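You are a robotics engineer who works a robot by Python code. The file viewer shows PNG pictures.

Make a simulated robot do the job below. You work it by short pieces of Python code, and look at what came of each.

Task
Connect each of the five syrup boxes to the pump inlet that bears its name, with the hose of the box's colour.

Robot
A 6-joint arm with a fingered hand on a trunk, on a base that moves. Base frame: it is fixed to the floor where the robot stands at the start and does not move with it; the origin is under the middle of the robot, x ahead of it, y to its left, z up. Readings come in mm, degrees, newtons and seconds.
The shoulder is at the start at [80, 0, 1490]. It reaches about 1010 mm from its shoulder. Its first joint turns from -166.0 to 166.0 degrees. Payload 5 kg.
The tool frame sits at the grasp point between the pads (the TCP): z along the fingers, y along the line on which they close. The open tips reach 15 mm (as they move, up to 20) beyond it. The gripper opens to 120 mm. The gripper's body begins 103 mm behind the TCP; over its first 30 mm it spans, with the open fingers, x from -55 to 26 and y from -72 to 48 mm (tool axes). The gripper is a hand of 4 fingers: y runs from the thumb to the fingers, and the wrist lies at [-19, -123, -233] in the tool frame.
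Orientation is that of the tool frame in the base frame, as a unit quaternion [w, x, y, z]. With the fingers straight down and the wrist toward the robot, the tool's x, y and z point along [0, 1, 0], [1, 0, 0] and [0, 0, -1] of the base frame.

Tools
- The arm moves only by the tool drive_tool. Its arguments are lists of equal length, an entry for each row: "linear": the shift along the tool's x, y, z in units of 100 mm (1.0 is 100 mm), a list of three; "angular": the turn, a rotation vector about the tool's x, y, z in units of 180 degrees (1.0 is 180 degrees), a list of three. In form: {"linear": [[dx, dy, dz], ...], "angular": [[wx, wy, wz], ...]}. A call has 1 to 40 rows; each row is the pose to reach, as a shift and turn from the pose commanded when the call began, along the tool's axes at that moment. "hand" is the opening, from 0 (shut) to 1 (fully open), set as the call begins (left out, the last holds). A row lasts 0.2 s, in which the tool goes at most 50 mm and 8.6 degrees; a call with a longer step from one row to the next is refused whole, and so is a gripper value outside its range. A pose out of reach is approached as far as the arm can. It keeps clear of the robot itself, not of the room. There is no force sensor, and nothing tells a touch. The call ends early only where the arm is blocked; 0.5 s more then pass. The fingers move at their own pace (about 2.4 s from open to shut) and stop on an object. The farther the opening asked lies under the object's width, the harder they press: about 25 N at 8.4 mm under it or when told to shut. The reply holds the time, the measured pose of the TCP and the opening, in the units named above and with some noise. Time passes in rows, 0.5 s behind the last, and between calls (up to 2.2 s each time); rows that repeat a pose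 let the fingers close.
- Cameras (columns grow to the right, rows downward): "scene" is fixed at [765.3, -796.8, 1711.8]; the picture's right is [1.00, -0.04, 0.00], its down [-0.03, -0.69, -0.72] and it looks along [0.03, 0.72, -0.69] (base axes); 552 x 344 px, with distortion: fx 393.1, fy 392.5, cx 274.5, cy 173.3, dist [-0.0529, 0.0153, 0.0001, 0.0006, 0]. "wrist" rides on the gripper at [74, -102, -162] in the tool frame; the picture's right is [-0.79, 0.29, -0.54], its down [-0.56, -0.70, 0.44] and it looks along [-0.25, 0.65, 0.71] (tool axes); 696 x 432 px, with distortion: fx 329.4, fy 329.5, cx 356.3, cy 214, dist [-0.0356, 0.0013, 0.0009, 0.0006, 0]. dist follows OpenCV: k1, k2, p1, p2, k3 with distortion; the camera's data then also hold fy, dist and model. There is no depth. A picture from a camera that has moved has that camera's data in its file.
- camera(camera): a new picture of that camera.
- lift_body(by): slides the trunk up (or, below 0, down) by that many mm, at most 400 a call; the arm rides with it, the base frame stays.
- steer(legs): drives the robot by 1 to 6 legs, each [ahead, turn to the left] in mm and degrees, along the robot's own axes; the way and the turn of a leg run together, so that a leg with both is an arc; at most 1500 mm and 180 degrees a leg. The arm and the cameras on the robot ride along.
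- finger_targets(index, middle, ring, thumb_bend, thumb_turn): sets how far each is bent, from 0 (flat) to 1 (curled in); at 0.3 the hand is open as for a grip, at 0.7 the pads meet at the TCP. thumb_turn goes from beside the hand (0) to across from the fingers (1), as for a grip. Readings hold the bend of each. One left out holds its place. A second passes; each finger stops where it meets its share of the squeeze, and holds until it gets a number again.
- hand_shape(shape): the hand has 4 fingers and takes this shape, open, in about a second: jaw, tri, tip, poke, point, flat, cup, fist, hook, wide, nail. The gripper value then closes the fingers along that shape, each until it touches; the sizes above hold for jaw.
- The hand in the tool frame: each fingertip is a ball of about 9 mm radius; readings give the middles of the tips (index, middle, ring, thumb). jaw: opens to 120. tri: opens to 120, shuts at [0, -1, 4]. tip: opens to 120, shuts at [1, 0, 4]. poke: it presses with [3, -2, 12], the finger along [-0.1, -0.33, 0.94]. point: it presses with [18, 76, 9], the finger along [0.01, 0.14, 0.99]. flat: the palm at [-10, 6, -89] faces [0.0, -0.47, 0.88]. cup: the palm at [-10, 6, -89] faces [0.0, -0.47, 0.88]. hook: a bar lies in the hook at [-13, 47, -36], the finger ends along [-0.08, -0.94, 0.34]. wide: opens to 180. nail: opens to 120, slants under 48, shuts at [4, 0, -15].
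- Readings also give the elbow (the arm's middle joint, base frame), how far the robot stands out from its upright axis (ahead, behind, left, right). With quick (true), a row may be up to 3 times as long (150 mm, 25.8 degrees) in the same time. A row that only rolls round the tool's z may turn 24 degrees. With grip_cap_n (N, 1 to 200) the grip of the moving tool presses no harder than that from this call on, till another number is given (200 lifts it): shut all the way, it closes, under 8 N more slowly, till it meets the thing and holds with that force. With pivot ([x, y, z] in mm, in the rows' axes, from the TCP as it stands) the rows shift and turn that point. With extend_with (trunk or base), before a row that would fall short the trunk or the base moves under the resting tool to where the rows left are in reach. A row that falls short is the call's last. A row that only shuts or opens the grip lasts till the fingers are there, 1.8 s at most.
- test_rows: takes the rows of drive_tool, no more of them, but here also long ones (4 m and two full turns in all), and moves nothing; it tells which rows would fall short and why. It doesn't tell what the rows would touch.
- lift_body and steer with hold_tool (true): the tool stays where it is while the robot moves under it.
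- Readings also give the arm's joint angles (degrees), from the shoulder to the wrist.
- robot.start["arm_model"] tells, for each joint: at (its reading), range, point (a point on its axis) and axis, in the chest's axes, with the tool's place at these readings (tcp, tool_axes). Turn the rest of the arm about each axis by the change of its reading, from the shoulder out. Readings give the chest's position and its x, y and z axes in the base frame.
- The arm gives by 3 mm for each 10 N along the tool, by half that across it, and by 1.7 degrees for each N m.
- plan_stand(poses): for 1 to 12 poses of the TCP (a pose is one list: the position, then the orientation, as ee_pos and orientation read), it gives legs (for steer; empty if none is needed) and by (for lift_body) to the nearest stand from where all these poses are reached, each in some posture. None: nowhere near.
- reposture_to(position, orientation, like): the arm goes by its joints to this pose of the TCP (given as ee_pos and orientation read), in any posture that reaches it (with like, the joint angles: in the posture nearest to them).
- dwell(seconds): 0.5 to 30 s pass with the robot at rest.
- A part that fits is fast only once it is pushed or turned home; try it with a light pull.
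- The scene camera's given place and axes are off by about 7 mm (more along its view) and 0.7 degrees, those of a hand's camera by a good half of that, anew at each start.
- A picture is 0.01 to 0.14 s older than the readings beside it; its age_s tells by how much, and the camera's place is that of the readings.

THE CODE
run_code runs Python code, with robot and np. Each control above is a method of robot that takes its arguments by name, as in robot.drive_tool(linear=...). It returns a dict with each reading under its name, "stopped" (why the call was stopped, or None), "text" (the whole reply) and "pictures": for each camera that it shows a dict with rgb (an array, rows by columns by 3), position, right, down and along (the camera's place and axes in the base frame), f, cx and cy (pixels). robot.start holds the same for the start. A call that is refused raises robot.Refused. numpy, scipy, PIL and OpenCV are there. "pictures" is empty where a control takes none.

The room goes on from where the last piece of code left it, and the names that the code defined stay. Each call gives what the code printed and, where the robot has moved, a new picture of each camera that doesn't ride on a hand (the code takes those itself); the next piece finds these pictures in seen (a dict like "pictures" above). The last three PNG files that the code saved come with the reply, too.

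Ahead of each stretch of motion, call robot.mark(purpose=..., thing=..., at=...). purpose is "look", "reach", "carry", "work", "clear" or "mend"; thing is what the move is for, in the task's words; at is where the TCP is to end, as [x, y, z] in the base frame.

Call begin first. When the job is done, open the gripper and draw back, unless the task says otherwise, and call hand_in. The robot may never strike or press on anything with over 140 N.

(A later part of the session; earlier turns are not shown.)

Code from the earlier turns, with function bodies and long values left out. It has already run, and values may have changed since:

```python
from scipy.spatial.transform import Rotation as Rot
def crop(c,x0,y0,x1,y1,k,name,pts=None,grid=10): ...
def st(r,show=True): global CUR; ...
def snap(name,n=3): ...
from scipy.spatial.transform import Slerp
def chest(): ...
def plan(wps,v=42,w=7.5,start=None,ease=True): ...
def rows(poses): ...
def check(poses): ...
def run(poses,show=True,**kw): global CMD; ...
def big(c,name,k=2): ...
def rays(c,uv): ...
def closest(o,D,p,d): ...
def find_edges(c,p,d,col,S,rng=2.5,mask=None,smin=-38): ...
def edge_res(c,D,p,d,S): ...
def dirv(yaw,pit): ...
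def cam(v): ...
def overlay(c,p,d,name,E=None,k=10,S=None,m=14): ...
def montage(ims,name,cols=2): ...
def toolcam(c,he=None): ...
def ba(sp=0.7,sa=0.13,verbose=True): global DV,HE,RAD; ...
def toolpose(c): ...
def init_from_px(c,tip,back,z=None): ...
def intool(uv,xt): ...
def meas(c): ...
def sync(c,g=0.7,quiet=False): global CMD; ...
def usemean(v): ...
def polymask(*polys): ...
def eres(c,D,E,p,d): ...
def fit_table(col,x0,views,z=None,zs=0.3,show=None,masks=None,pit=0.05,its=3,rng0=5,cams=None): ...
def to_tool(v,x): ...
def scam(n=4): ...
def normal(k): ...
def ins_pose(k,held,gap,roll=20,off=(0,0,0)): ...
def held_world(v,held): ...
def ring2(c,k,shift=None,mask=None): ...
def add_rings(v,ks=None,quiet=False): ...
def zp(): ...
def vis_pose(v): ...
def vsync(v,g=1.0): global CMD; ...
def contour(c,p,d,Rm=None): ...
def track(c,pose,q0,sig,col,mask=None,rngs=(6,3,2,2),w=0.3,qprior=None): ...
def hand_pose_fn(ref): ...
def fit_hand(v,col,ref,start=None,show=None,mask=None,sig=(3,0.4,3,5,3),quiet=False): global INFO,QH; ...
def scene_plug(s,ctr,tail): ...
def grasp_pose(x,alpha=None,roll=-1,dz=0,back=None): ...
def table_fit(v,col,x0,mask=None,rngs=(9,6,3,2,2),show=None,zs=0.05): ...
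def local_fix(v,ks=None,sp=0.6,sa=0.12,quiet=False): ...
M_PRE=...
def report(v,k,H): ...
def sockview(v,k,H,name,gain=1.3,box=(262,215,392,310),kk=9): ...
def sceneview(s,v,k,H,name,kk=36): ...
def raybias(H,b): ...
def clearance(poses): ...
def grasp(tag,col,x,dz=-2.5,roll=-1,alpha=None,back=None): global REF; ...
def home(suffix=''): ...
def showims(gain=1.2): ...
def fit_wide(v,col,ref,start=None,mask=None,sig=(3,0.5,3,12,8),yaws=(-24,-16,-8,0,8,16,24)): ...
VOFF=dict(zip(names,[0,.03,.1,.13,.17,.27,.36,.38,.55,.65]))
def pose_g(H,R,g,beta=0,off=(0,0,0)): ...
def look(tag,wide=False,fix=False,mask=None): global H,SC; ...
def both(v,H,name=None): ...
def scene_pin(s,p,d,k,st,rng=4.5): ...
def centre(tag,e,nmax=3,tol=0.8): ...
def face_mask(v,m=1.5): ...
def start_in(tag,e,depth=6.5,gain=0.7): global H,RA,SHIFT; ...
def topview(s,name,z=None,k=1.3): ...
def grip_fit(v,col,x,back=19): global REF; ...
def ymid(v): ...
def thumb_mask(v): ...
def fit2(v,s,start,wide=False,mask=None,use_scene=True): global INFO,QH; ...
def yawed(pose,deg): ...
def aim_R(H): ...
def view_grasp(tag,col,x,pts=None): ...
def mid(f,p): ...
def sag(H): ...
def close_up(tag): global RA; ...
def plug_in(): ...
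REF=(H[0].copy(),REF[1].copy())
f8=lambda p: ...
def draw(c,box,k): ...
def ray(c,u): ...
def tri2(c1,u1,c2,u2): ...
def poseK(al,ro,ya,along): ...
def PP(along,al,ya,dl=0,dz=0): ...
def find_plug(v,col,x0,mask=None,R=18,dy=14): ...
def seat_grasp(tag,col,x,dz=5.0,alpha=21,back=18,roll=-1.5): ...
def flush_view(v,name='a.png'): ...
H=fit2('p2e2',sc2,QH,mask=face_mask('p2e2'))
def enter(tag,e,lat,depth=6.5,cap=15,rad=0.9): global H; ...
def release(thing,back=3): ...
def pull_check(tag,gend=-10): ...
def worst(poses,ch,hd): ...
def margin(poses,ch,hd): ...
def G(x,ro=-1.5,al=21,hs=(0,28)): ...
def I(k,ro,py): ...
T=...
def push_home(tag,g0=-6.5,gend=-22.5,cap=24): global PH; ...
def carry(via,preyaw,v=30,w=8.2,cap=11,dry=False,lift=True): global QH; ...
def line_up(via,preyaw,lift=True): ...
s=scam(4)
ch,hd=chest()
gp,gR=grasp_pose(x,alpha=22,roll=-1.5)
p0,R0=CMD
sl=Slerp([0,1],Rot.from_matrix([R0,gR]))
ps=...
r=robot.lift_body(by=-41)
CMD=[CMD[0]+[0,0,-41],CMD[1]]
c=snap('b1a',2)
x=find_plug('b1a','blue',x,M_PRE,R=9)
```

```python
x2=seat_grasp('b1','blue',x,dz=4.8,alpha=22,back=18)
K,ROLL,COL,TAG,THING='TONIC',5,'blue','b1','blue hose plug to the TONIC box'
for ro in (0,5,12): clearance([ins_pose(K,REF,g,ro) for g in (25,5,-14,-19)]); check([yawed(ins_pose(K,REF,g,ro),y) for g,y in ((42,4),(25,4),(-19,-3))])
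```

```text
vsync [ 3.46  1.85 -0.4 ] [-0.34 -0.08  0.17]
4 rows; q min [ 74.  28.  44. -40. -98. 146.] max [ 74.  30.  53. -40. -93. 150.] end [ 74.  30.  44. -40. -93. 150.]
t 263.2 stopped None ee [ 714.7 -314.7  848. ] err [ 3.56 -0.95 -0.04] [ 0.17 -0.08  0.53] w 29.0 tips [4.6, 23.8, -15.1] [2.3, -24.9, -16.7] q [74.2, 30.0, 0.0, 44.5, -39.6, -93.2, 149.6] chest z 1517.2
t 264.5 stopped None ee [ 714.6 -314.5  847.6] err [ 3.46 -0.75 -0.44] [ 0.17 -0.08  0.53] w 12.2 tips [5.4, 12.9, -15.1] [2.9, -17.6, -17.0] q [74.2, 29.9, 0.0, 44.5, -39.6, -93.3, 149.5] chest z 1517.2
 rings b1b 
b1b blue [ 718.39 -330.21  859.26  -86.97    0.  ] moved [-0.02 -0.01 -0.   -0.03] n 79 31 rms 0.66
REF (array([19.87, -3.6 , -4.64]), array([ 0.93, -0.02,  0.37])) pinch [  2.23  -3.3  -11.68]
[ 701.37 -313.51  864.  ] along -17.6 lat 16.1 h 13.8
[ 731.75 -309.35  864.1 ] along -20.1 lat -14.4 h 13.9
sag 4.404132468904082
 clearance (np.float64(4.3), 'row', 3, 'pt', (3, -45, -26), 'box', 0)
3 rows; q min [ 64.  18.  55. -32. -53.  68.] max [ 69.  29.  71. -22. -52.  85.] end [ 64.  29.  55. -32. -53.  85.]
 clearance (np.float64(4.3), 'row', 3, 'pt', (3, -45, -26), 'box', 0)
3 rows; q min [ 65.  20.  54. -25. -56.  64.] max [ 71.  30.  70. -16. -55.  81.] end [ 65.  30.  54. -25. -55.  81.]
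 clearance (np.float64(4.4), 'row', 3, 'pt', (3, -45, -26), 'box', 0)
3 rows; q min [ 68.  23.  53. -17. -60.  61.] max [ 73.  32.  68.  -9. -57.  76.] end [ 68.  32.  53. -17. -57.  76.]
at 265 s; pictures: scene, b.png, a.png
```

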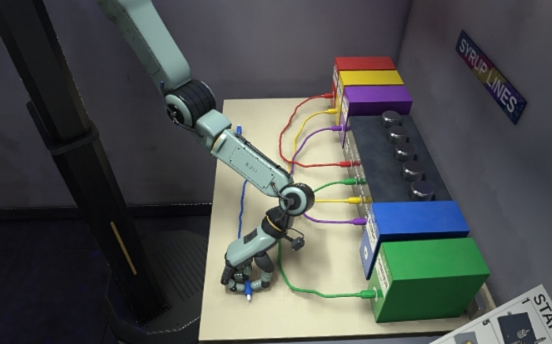

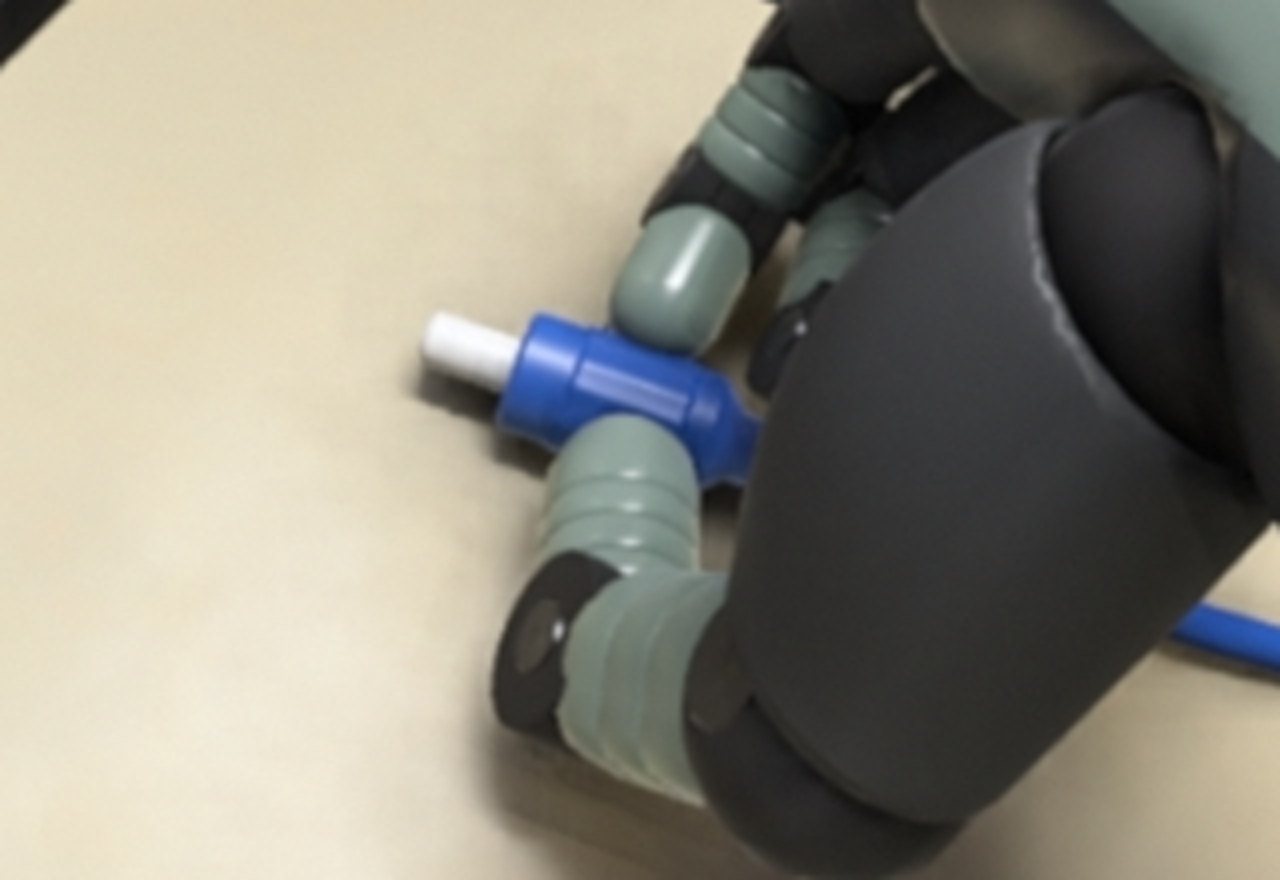

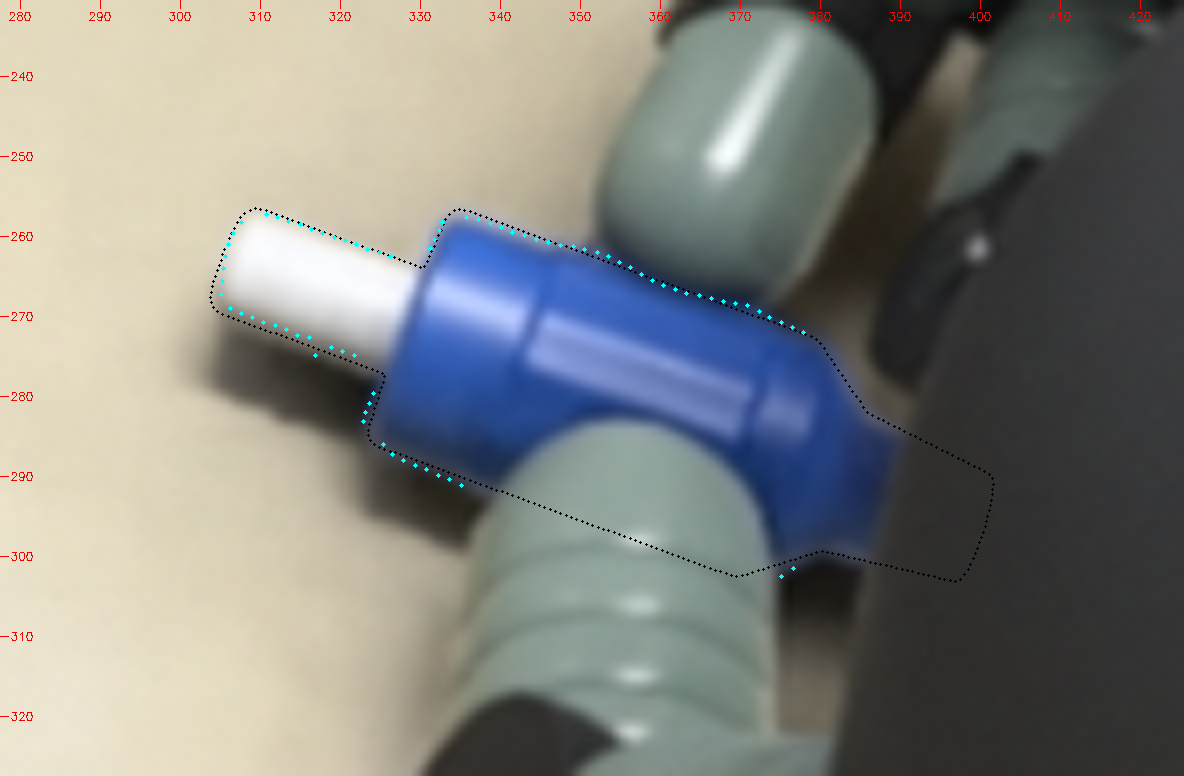

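```python
vsync('b1b',0.6)
p0,R0=CMD; pe,Re=yawed(ins_pose(K,REF,42,ROLL),4); print(pe)
via=[mid(0.15,p0+[16,5,42]),mid(0.62,[835,-278,915])]
e=line_up(via,4)
```

```text
vsync [ 2.76  0.11 -0.37] [ 0.2  -0.13  0.45]
[ 936.16 -257.65  893.1 ]
15 rows; q min [ 69.  15.  46. -42. -96.  65.] max [ 74.  30.  81. -17. -55. 149.] end [ 70.  22.  67. -17. -55.  66.]
 clearance (np.float64(49.8), 'row', 11, 'pt', (5, 51, -37), 'box', 1)
15 rows; q min [ 69.  15.  46. -42. -96.  65.] max [ 74.  30.  81. -17. -55. 149.] end [ 70.  22.  67. -17. -55.  66.]
 clearance (np.float64(49.8), 'row', 11, 'pt', (5, 51, -37), 'box', 1)
t 268.0 stopped None ee [ 954.2 -258.   893.8] err [ 1.04 -0.08  0.7 ] [-0.02  0.16 -0.19] w 8.5 tips [6.2, 11.8, -13.9] [2.9, -17.6, -17.0] q [69.6, 22.7, 0.0, 66.6, -17.6, -55.4, 66.3] chest z 1517.2
 b1c n 80 rms 0.33 scene row 251.68 vs 252.60 contrast 87 -> q [ 0.63  0.55  2.03  0.58 -4.45]
 b1c tip rel socket (in,left,up) [-23.87   1.14   0.32] yaw,pitch [2.76 4.27]
CHECK FAILED []
 scene px tip,socket [355.09 251.53] [364.72 251.7 ]
at 268 s; pictures: scene, a.png
```

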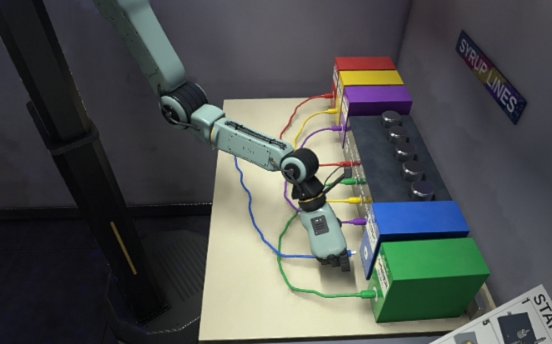

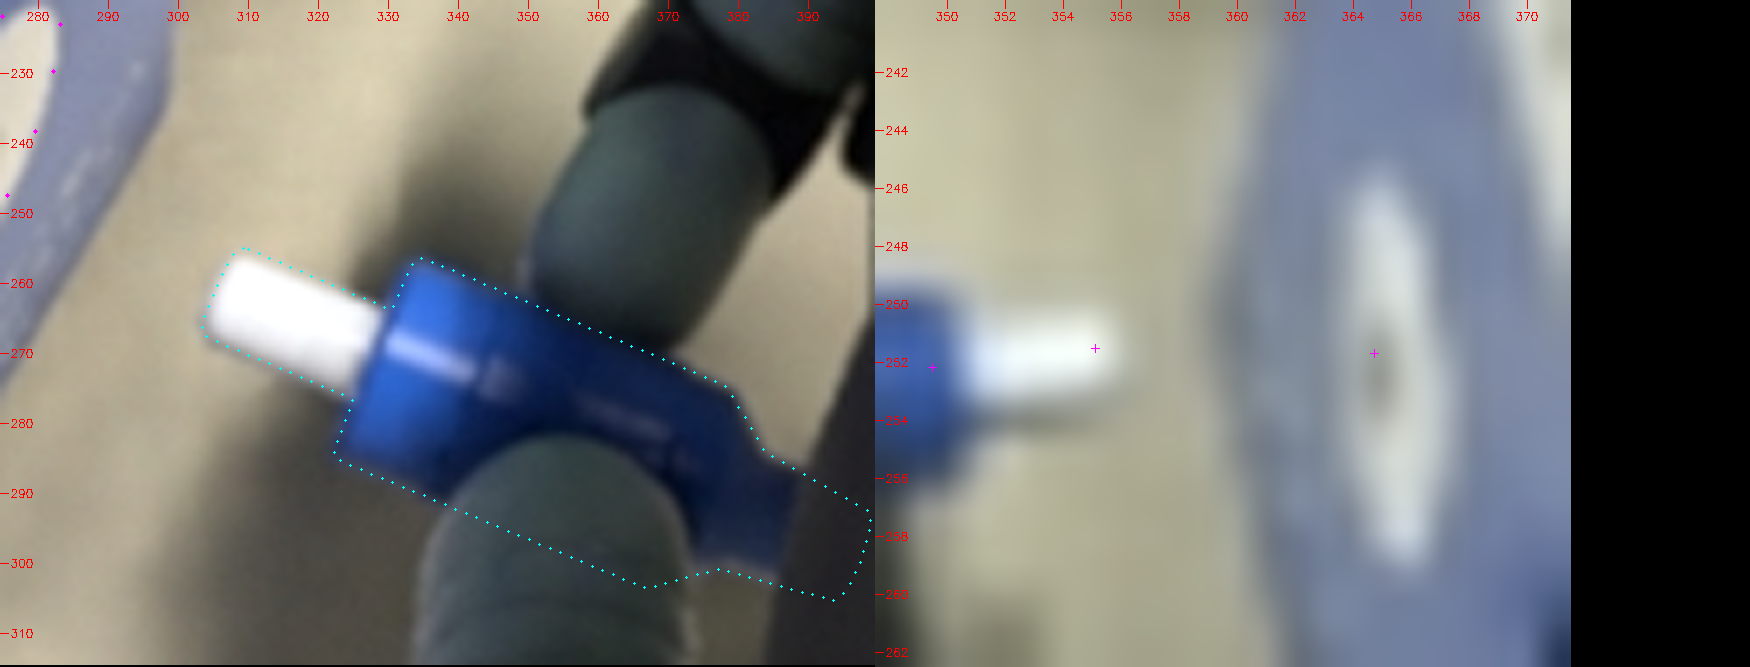

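```python
add_rings('b1c',['TONIC'],False); print(VOFF)
sockview('b1c',K,H,'a.png',gain=1.0,box=(240,205,330,290),kk=11);
```

```text
rings b1c (TONIC no 0.38 48)
{'COLA': 0, 'LEMON': 0.03, 'BERRY': 0.1, 'pTONIC': 0.13, 'pCOLA': 0.17, 'pGINGER': 0.27, 'pLEMON': 0.36, 'pBERRY': 0.38, 'TONIC': 0.55, 'GINGER': 0.65}
at 268 s; pictures: a.png
```

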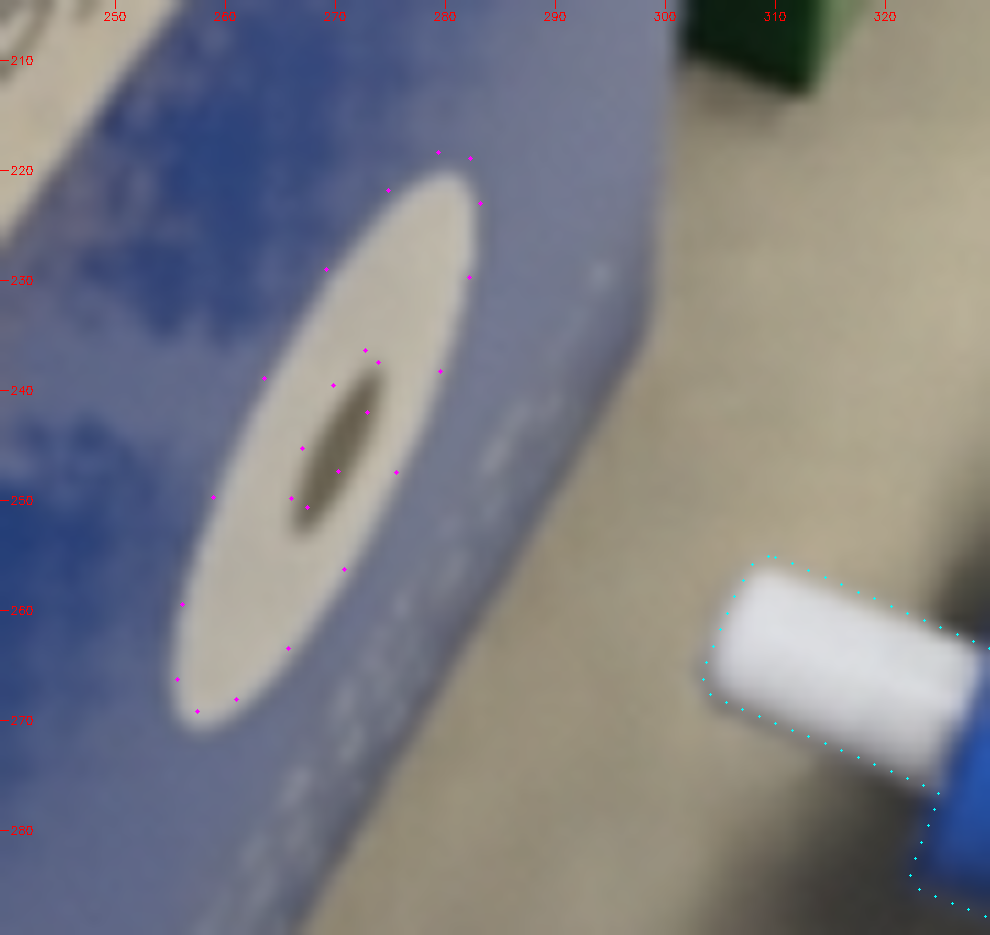

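```python
vsync('b1c'); CMD[0]=CMD[0]-np.array([0,0.7,0])
e=close_up(TAG+'d'); print('sag',round(sag(H),1),INFO['sd'].round(2))
montage([sockview(TAG+'d',K,H,None,gain=1.0,box=(280,222,360,300),kk=11),both(TAG+'d',H)[1]],'a.png')
```

```text
vsync [ 0.72 -0.17  0.19] [-0.07  0.09 -0.27]
 plug yaw 2.8 pitch 4.3 hand turns 0 0
t 269.8 stopped None ee [ 974.  -258.2  893.7] err [0.78 1.34 0.74] [0.06 0.05 0.09] w 8.5 tips [6.2, 11.8, -13.9] [2.9, -17.6, -17.0] q [68.5, 25.5, 0.0, 62.2, -18.6, -54.2, 68.3] chest z 1517.2
 b1d n 81 rms 0.34 scene row 251.46 vs 251.09 contrast 96 -> q [ 0.93  0.79  2.53  0.27 -4.75]
 b1d tip rel socket (in,left,up) [-4.3   1.07  0.61] yaw,pitch [3.07 4.57]
sag 7.2 [0.33 0.55 0.91 1.54 2.36]
 scene px tip,socket [362.95 251.25] [364.72 251.7 ]
at 270 s; pictures: scene, a.png
```

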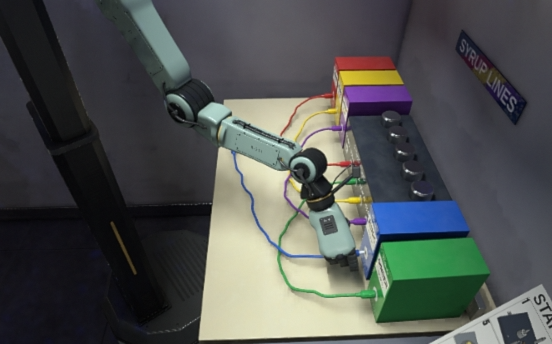

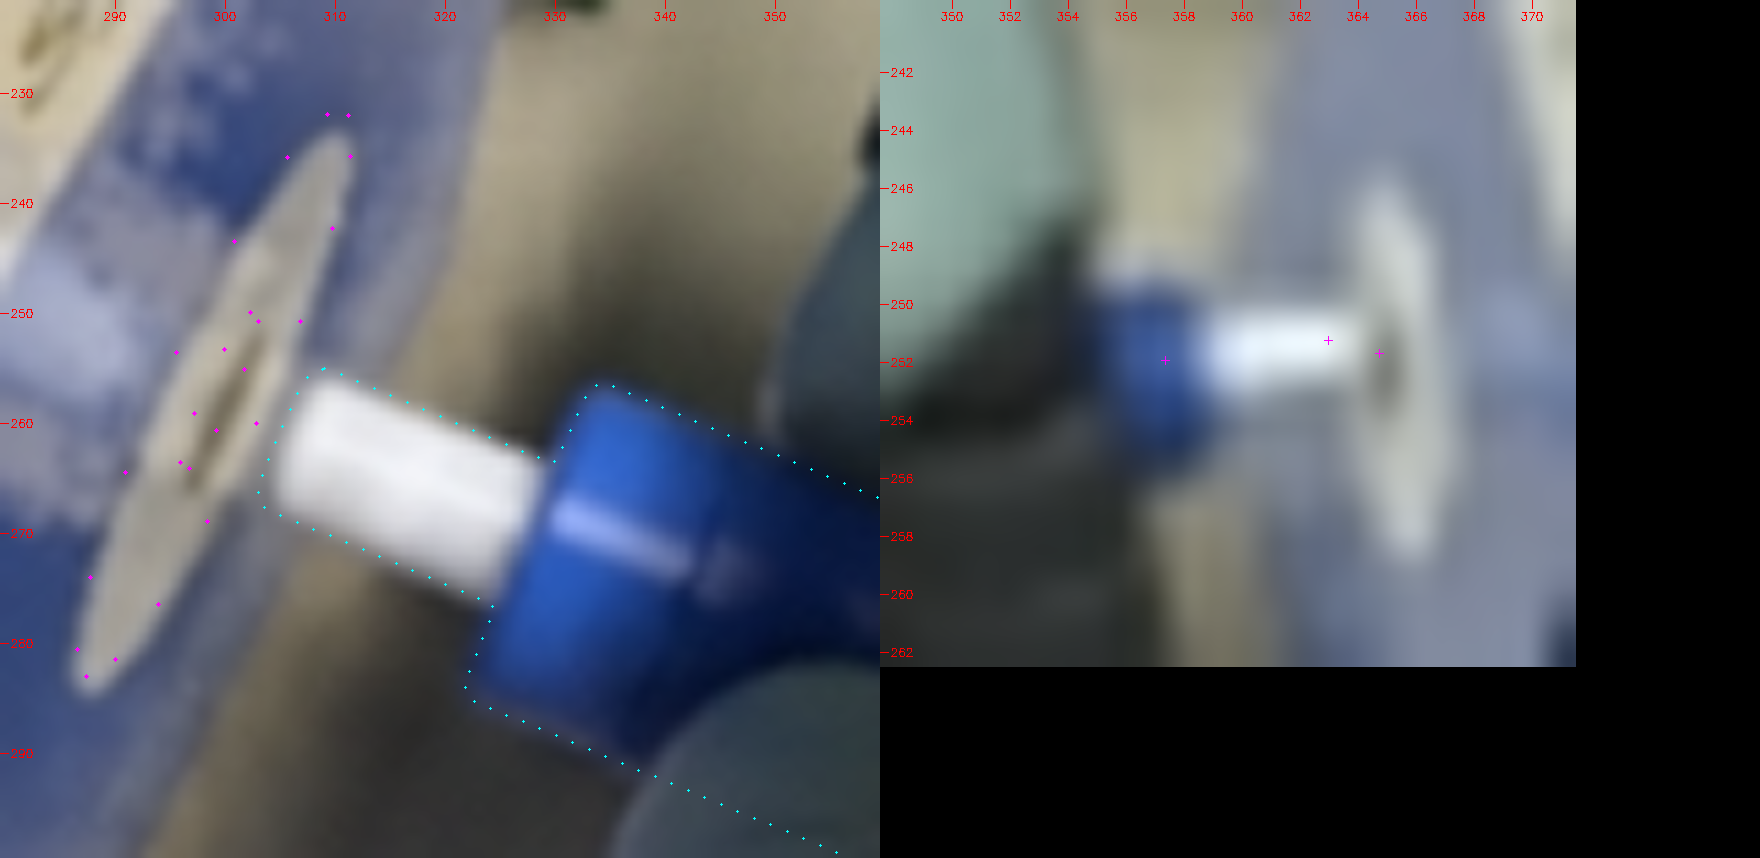

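```python
e,ok=enter('b1e',e,(-0.2,-0.9))
if ok: push_home('b1')
```

```text
t 271.9 stopped None ee [ 981.3 -258.3  895.3] err [-2.6   0.04  0.86] [-0.01  0.06 -0.16] w 7.9 tips [5.5, 11.9, -14.4] [4.5, -18.1, -15.6] q [67.9, 26.7, 0.0, 60.5, -19.2, -53.9, 69.3] chest z 1517.2
 trunk [-0.0002, -0.0002, 1.0]
 b1e n 64 rms 0.38 scene row 0.00 vs 0.00 contrast 0 -> q [ 1.    0.53  2.76  5.08 -1.22]
 b1e n 63 rms 0.44 scene row 0.00 vs 0.00 contrast 0 -> q [ 0.97  0.52  2.79  5.18 -1.19]
 b1e n 63 rms 0.46 scene row 0.00 vs 0.00 contrast 0 -> q [ 0.92  0.51  2.85  5.44 -1.11]
 b1e n 64 rms 0.37 scene row 0.00 vs 0.00 contrast 0 -> q [ 0.98  0.42  2.63  5.23 -1.27]
 b1e tip rel socket (in,left,up) [ 3.27 -0.58 -0.07] yaw,pitch [-1.72  0.68]
 slip -0.05 sd 0.4
 hand yaw 2.8 -> -3.0
 pinch off [ 0.01  0.42 -0.46] cmd off [-26.64   0.39  -1.09]
t 273.5 stopped None ee [ 992.  -257.7  895.6] err [-7.68  0.08  0.39] [0.17 0.16 0.11] w 7.1 tips [5.5, 11.9, -14.4] [2.7, -17.5, -15.5] q [65.8, 29.5, 0.0, 55.8, -24.1, -55.3, 78.8] chest z 1515.5
 trunk [-0.0015, -0.0002, 1.0]
at 274 s; pictures: scene, b.png, a.png
```

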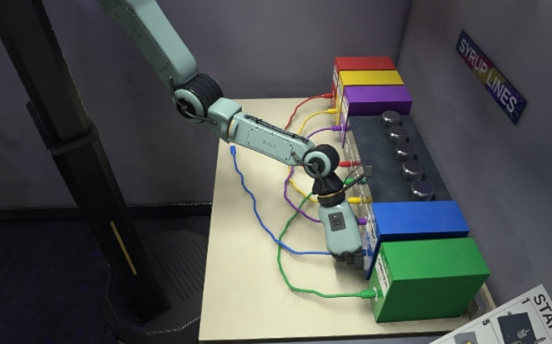

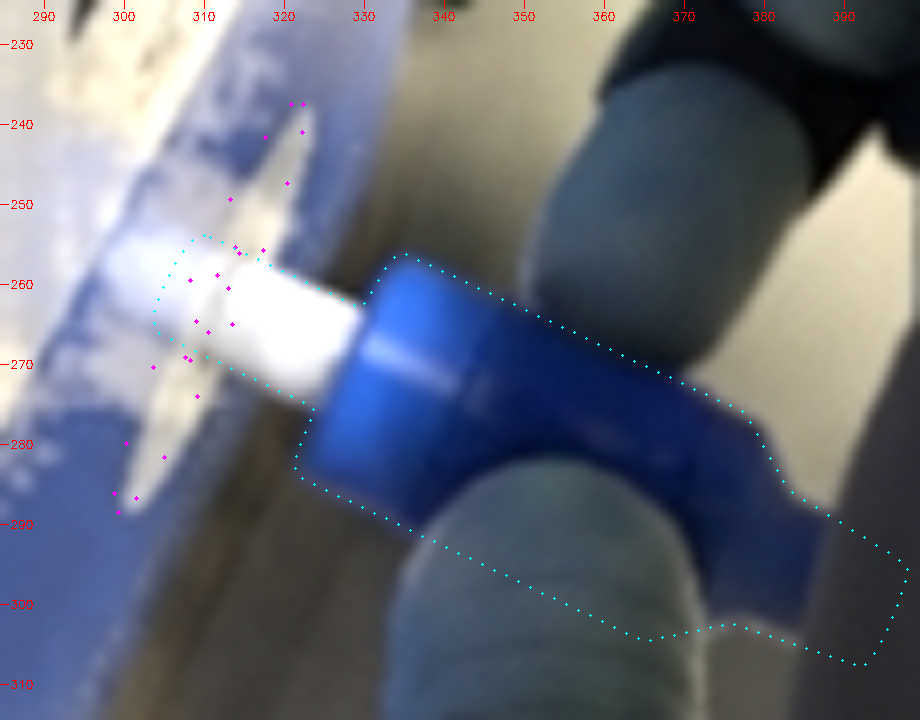

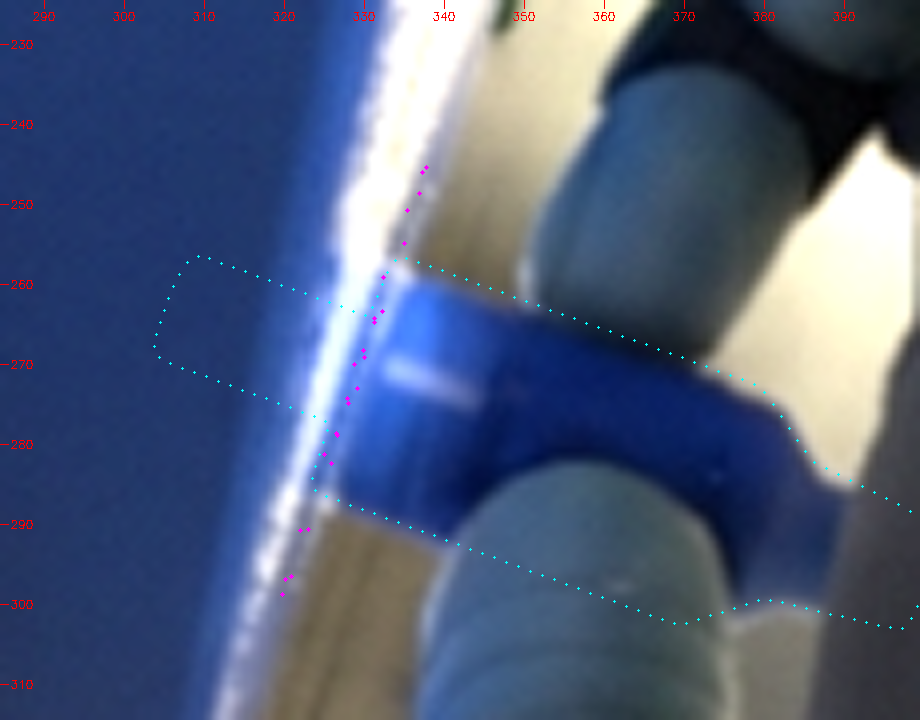

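```python
pull_check('b1',-11)
s=scam(4); crop(s,205,125,275,195,12,'b.png',grid=5)
```

```text
t 274.6 stopped None ee [ 988.9 -256.2  896.2] err [0.74 2.6  1.19] [-0.01  0.04  0.42] w 7.1 tips [5.5, 11.9, -14.4] [4.2, -17.8, -15.6] q [66.2, 28.4, 0.0, 57.9, -23.5, -55.6, 77.8] chest z 1516.1
 trunk [0.0006, -0.0003, 1.0]
at 275 s; pictures: scene, a.png, b.png
```

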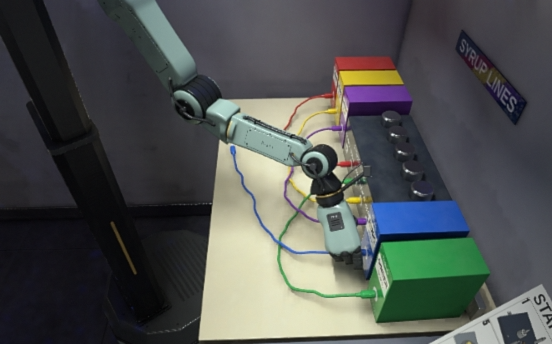

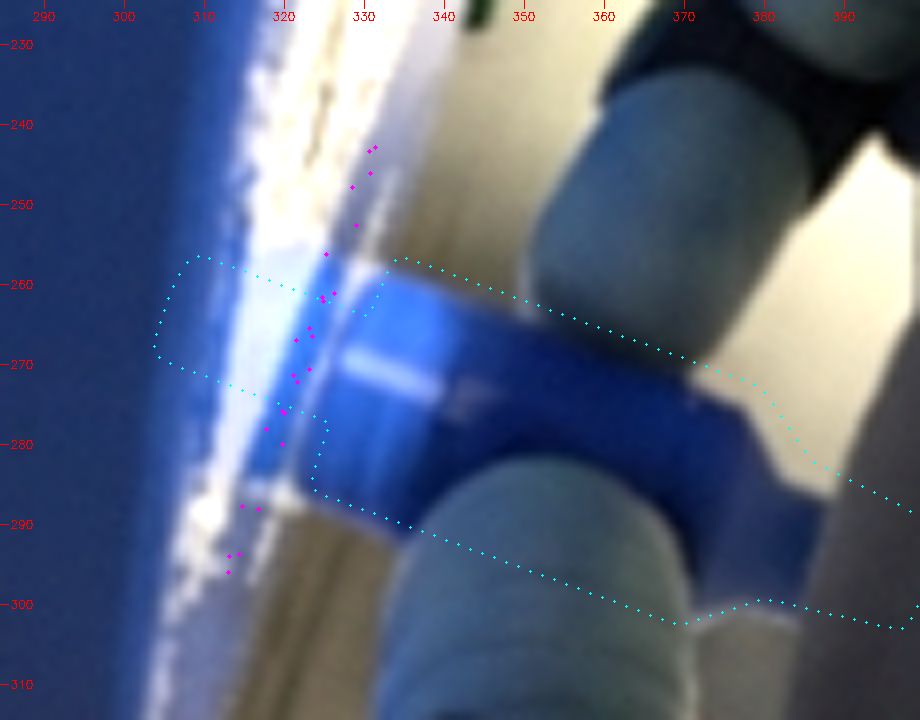

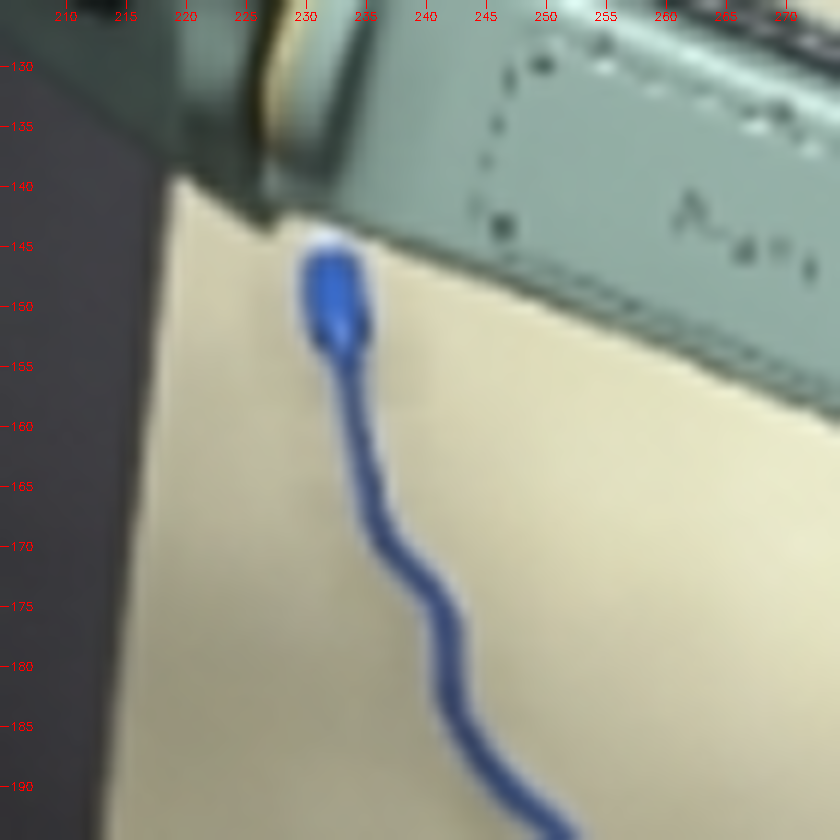

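```python
x=scene_plug(s,(232.4,149),(233.6,158)); print(x)
ch,hd=chest()
for cz in (1440,1516,1556):
    q=worst(G(x,hs=(0,35)),(ch[0],ch[1],cz),hd); print(cz,None if q is None else q.round().tolist())
gp,gR=grasp_pose(x,alpha=21,roll=-1.5); p0,R0=CMD; p1=p0+[-22,0,38]; sl=Slerp([0,1],Rot.from_matrix([R0,gR]))
ps=plan([(np.array([900,-205,962.]),sl(.2).as_matrix()),(np.array([715,95,930.]),sl(.8).as_matrix()),(gp+[0,0,40],gR)],v=46,w=8.3,start=(p1,R0))
q=check(ps); print(q.round()); clearance(ps); print(robot.test_rows(**rows([(p1,R0)]+ps+[(gp+[0,0,4],gR)]))['text'][:700])
```

```text
[666.55 219.07 859.26  96.51   0.  ]
1440 [[59.0, -33.0, 126.0, 37.0, -70.0, -30.0], [59.0, -33.0, 132.0, 36.0, -75.0, -26.0]]
1516 [[59.0, -31.0, 112.0, 41.0, -61.0, -38.0], [59.0, -32.0, 119.0, 39.0, -65.0, -34.0]]
1556 [[59.0, -29.0, 104.0, 43.0, -56.0, -43.0], [59.0, -31.0, 111.0, 41.0, -60.0, -39.0]]
14 rows; q min [ 59. -32.  78. -17. -72. -35.] max [ 78.  20. 123.  39. -64.  65.] end [ 59. -32. 118.  39. -65. -35.]
[[ 69.  20.  78. -17. -64.  65.]
 [ 71.  15.  89. -10. -66.  53.]
 [ 73.  10.  96.  -3. -67.  42.]
 [ 75.   4. 102.   4. -67.  31.]
 [ 76.  -1. 108.  10. -68.  22.]
 [ 77.  -6. 112.  16. -69.  13.]
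 [ 78. -11. 116.  21. -70.   4.]
 [ 78. -15. 119.  25. -70.  -3.]
 [ 77. -19. 121.  29. -71. -11.]
 [ 76. -23. 122.  33. -72. -18.]
 [ 73. -27. 123.  35. -72. -24.]
 [ 69. -29. 122.  37. -70. -30.]
 [ 62. -31. 119.  38. -66. -34.]
 [ 59. -32. 118.  39. -65. -35.]]
 clearance (np.float64(44.4), 'row', 13, 'pt', (3, -45, -26), 'box', 6)
every row is in reach
fingertips at the last pose, as now bent (base frame): [[680.0, 203.0, 863.0], [668.0, 166.0, 909.0], [669.0, 143.0, 909.0], [651.0, 198.0, 864.0]]
at 275 s; pictures: scene
```

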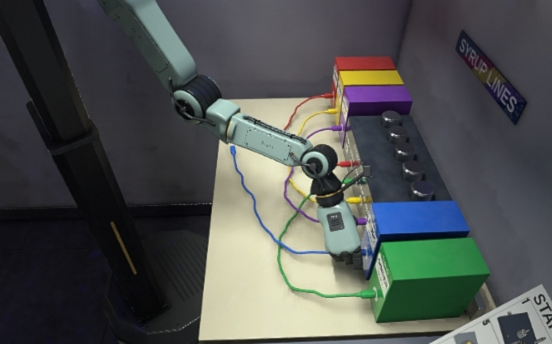

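```python
CMD=[CMD[0]+np.array([0,1.2,0.5]),CMD[1]]
r=release('blue hose plug',back=1)
p0,R0=CMD; sl=Slerp([0,1],Rot.from_matrix([R0,gR]))
ps=plan([(np.array([900,-205,962.]),sl(.2).as_matrix()),(np.array([715,95,930.]),sl(.8).as_matrix()),(gp+[0,0,40],gR)],v=46,w=8.3)
q=check(ps); clearance(ps); assert 'every row is in reach' in robot.test_rows(**rows(ps))['text']
robot.mark(purpose='reach',thing='blue hose plug',at=gp.round().tolist())
r=run(ps); print(r['elbow'])
c=snap('b2a',2); local_fix('b2a'); big(c,'c.png')
x=find_plug('b2a','blue',x,M_PRE,R=9)
```

```text
t 277.2 stopped None ee [ 966.8 -257.3  933.8] err [0.64 0.31 0.29] [0.17 0.03 0.1 ] w 31.2 tips [4.3, 24.9, -14.6] [3.7, -25.5, -16.5] q [67.4, 24.3, 0.0, 71.0, -20.9, -63.6, 72.7] chest z 1516.1
14 rows; q min [ 59. -32.  78. -17. -72. -35.] max [ 78.  20. 123.  39. -65.  65.] end [ 59. -32. 118.  39. -65. -35.]
 clearance (np.float64(44.4), 'row', 13, 'pt', (3, -45, -26), 'box', 6)
t 280.3 stopped None ee [666.5 200.9 884.3] err [-4.13 -1.1   1.09] [-0.02 -0.03 -0.03] w 31.2 tips [4.3, 24.9, -14.6] [3.7, -25.5, -16.5] q [59.8, -32.1, 0.0, 118.8, 39.0, -65.4, -35.2] chest z 1515.3
[246.3, 229.2, 1153.4]
 rings b2a LEMON[ 0.4 -0.5]/0.11 BERRY[ 0.6 -0.6]/0.08 pTONIC[ 1.2 -0.2]/0.05 pCOLA[ 1.5 -0.2]/0.07 pGINGER[ 1.7 -0.4]/0.08 pLEMON[ 2. -0.]/0.21
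 DV [ 0.06 -0.53  1.34 -0.04 -0.1   0.01]
b2a blue [665.44 221.09 859.26  97.51   0.  ] moved [-0. -0. -0. -0.] n 72 31 rms 0.23
at 280 s; pictures: scene, c.png, a.png
```

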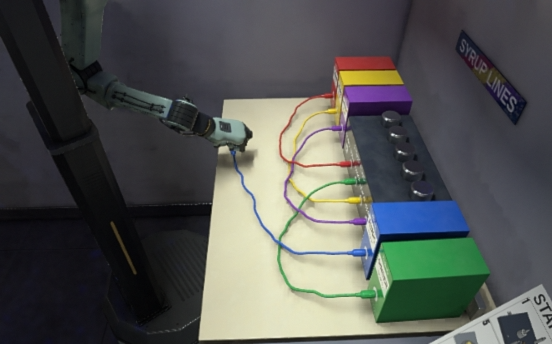

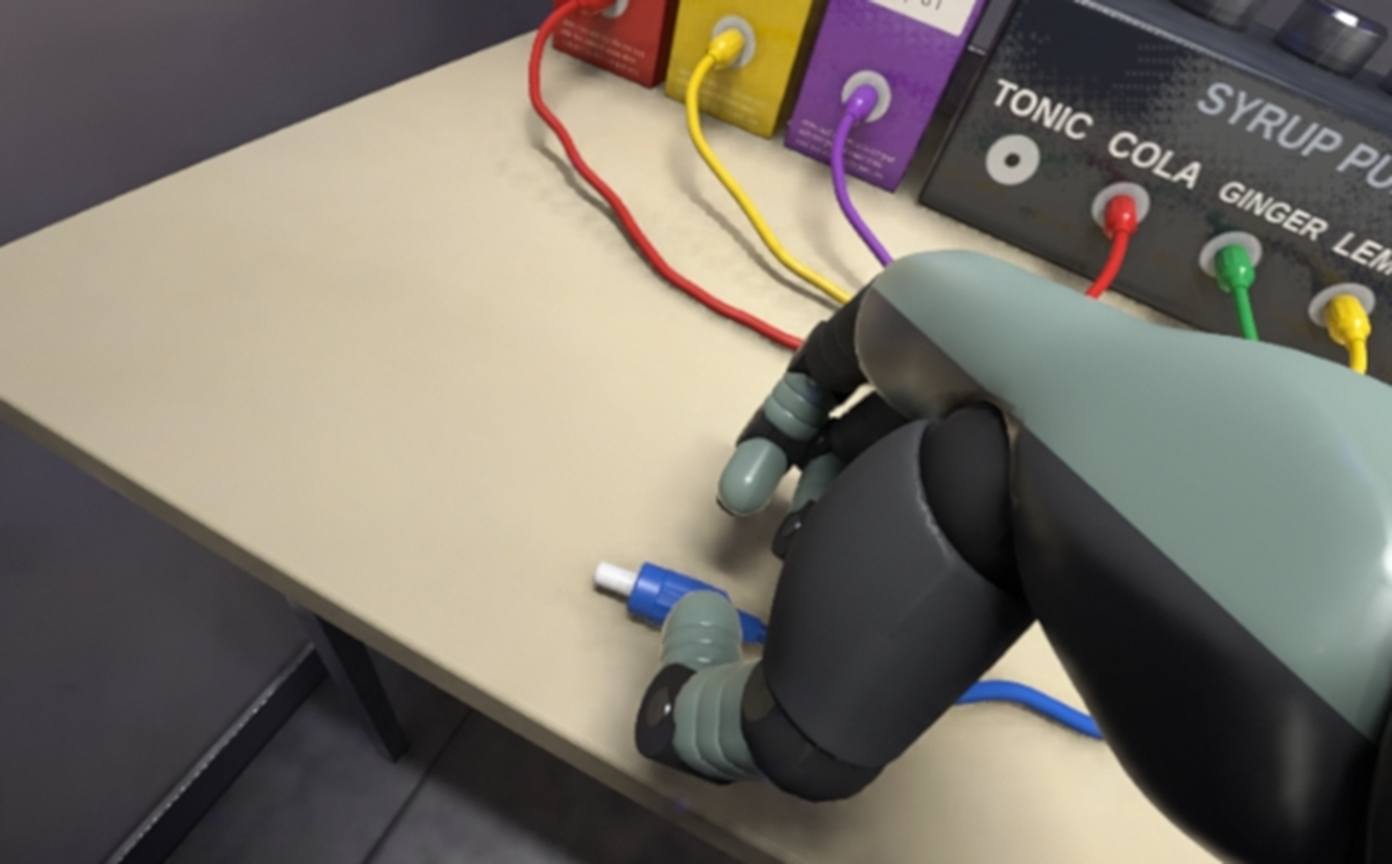

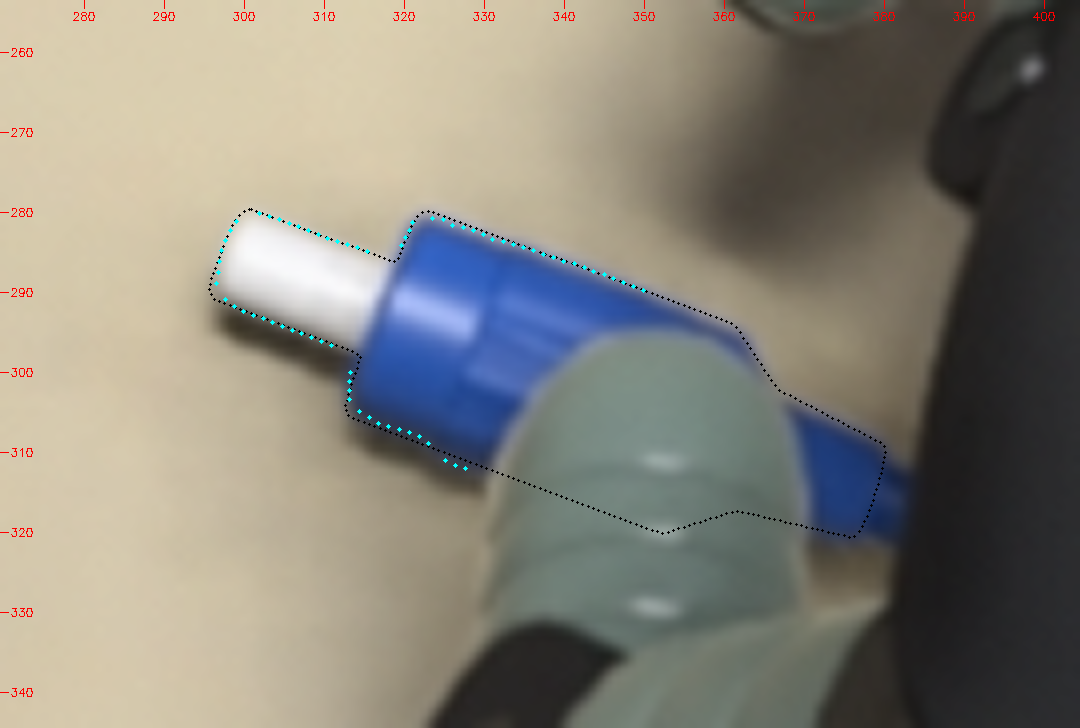

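```python
CMD=[CMD[0]+np.array([-0.8,0,0]),CMD[1]]
x2=seat_grasp('b2','blue',x,dz=5.2,alpha=22,back=18)
K,ROLL,COL,TAG,THING='pTONIC',10,'blue','b2','blue hose plug to the TONIC pump inlet'
for ro in (5,10,15):
    clearance([ins_pose(K,REF,g,ro) for g in (25,5,-14,-19)]); check([yawed(ins_pose(K,REF,g,ro),y) for g,y in ((42,-4),(25,-4),(-19,-3))])
    p,R=ins_pose(K,REF,-19,ro); print('cam',(p+R@[75,-106,-172]).round(),'PIP',(p+R@[6,50,-38]).round())
```

```text
vsync [-2.09 -0.88  1.08] [ 0.01  0.02 -0.03]
4 rows; q min [ 59. -32. 111.  39. -64. -39.] max [ 59. -30. 117.  42. -62. -36.] end [ 59. -30. 111.  42. -62. -39.]
t 281.5 stopped None ee [669.4 204.5 848. ] err [-0.25 -0.86 -0.44] [-0.11 -0.06  0.04] w 28.9 tips [4.1, 23.6, -15.0] [3.5, -23.9, -16.5] q [59.7, -30.2, 0.0, 111.2, 41.9, -62.2, -39.8] chest z 1515.3
t 282.8 stopped None ee [669.2 204.6 848. ] err [-0.45 -0.76 -0.44] [-0.11 -0.06  0.04] w 12.4 tips [5.1, 12.8, -15.4] [3.2, -18.2, -16.8] q [59.7, -30.2, 0.0, 111.3, 41.8, -62.2, -39.7] chest z 1515.3
 rings b2b BERRY[0.1 0.3]/0.06 pTONIC[0.7 0.5]/0.06 pCOLA[0.8 0.4]/0.06 pGINGER[0.8 0.1]/0.11
 DV [ 0.03 -0.45  0.54  0.05 -0.07  0.03]
b2b blue [664.78 220.51 859.26  98.51   0.  ] moved [-0. -0. -0. -0.] n 79 31 rms 0.35
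REF (array([19.82, -2.86, -3.99]), array([ 0.93, -0.02,  0.37])) pinch [  2.2   -2.53 -11.1 ]
[682.51 204.78 864.75] along -18.2 lat 15.2 h 14.5
[652.07 198.45 864.49] along -19.9 lat -15.8 h 14.3
sag 4.957093406638608
 clearance (np.float64(-1.7), 'row', 3, 'pt', (3, -45, -26), 'box', 2)
3 rows; q min [ 21.  12.  69. -37. -87. 117.] max [ 23.  21.  82. -37. -82. 117.] end [ 23.  21.  69. -37. -82. 117.]
cam [1032.  229. 1089.] PIP [1013.   88.  926.]
 clearance (np.float64(-1.6), 'row', 3, 'pt', (3, -45, -26), 'box', 2)
3 rows; q min [ 23.  12.  71. -32. -86. 115.] max [ 25.  21.  84. -32. -82. 115.] end [ 25.  21.  71. -32. -82. 115.]
cam [1031.  213. 1096.] PIP [1013.   86.  921.]
 clearance (np.float64(-1.6), 'row', 3, 'pt', (3, -45, -26), 'box', 2)
3 rows; q min [ 26.  11.  74. -27. -85. 113.] max [ 27.  20.  86. -27. -81. 114.] end [ 27.  20.  74. -27. -81. 113.]
cam [1031.  196. 1102.] PIP [1013.   85.  916.]
at 283 s; pictures: scene, b.png, a.png
```

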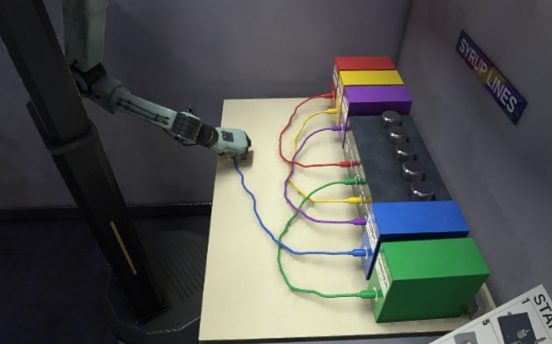

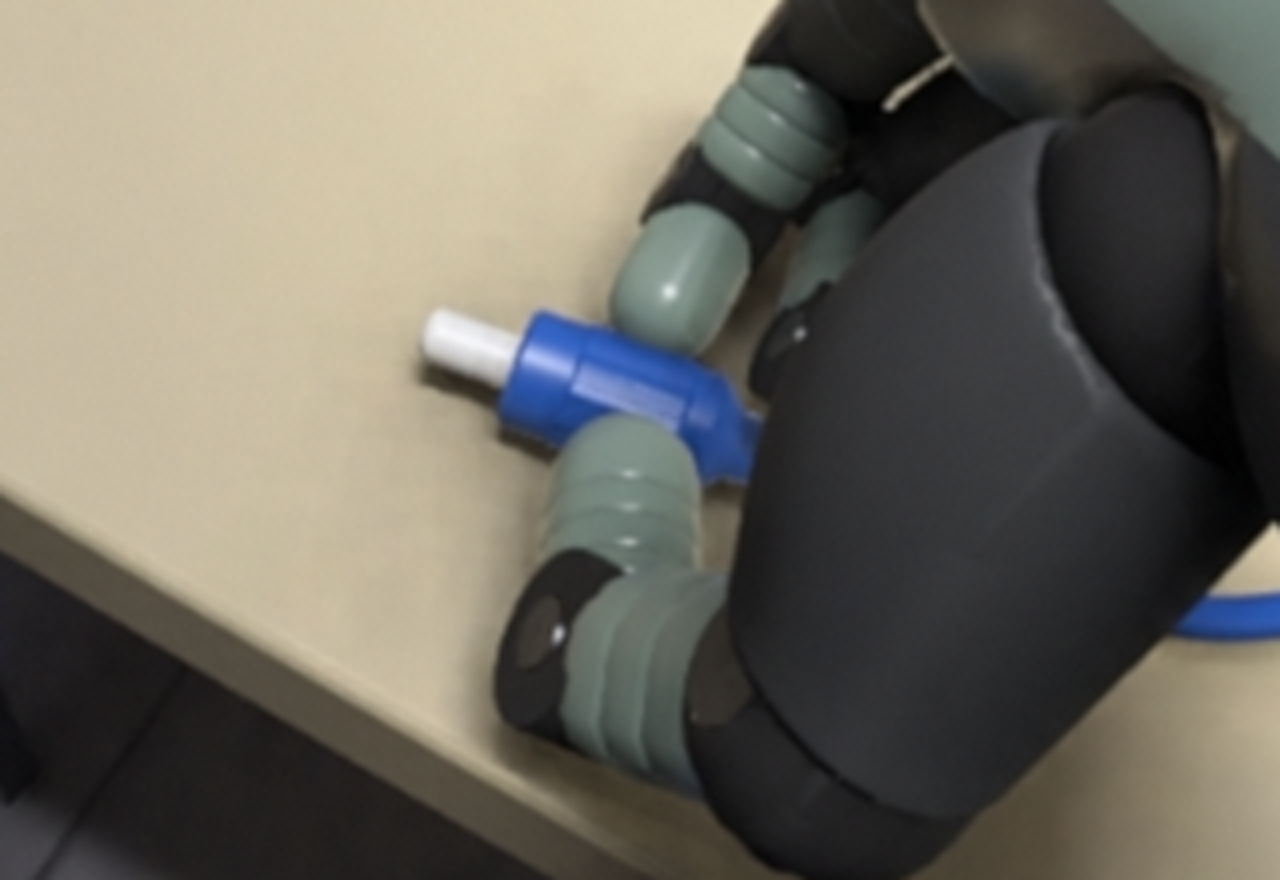

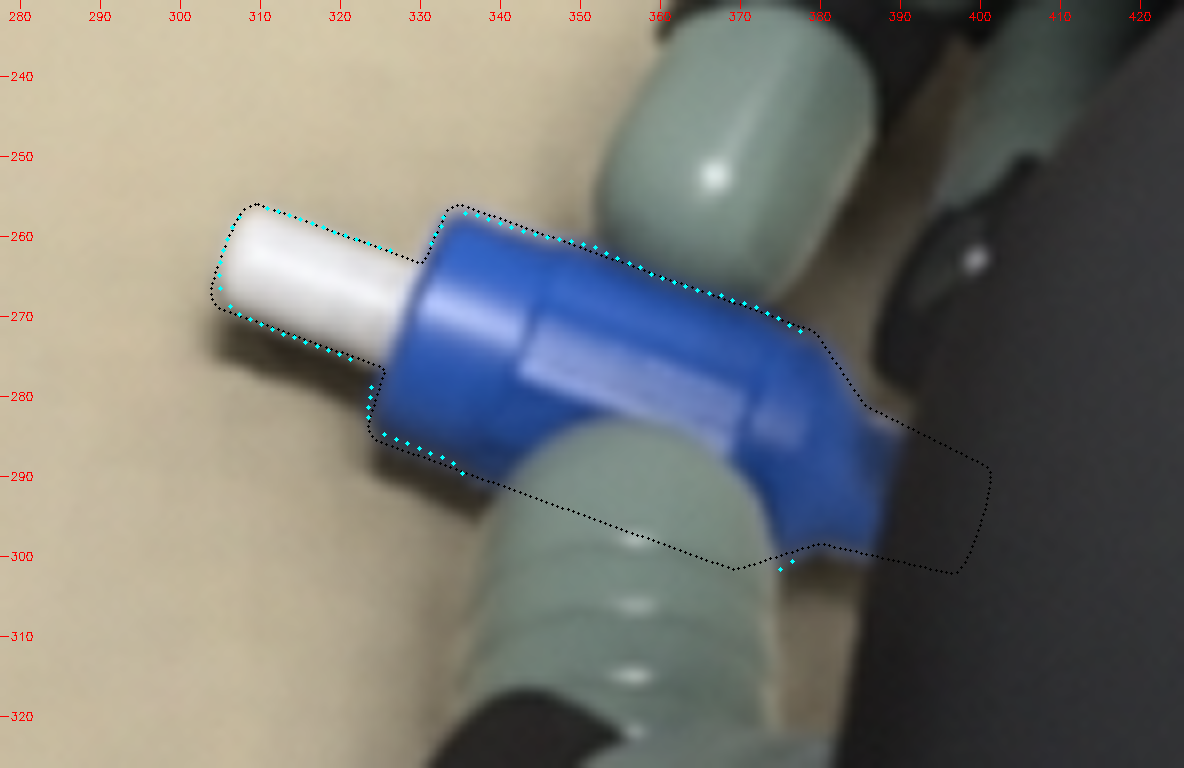

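```python
ROLL=5; vsync('b2b',0.6)
p0,R0=CMD; pe,Re=yawed(ins_pose(K,REF,42,ROLL),-4); print(pe)
via=[mid(0.14,p0+[14,-2,48]),mid(0.55,[780,180,950]),mid(0.88,[895,152,930])]
e=line_up(via,-4)
```

```text
vsync [ 0.48 -1.17 -0.22] [ 0.   -0.05  0.02]
[962.14 141.25 893.21]
18 rows; q min [ 20. -35.  78. -37. -87. -39.] max [ 60.  15. 128.  42. -50. 117.] end [ 22.  15.  78. -37. -86. 117.]
 clearance (np.float64(39.4), 'row', 14, 'pt', (3, -45, -26), 'box', 2)
would fall short: row 3, 4, 5, 6, 7, 8, 9, 10, 11, 12, 13, 14, 15, 16, 17, 18 (row 3: the arm would meet the robot's body; short by 6.0 mm and 2.0 degrees; another posture of the arm reaches the last pose; with extend_with the robot looks for a place from which the rows are in reach)
fingertips at the last pose, as now bent (base frame): [[977.0, 128.0, 908.0], [948.0, 146.0, 943.0], [924.0, 151.0, 944.0], [977.0, 159.0, 912.0]]
at 283 s; pictures: scene
```

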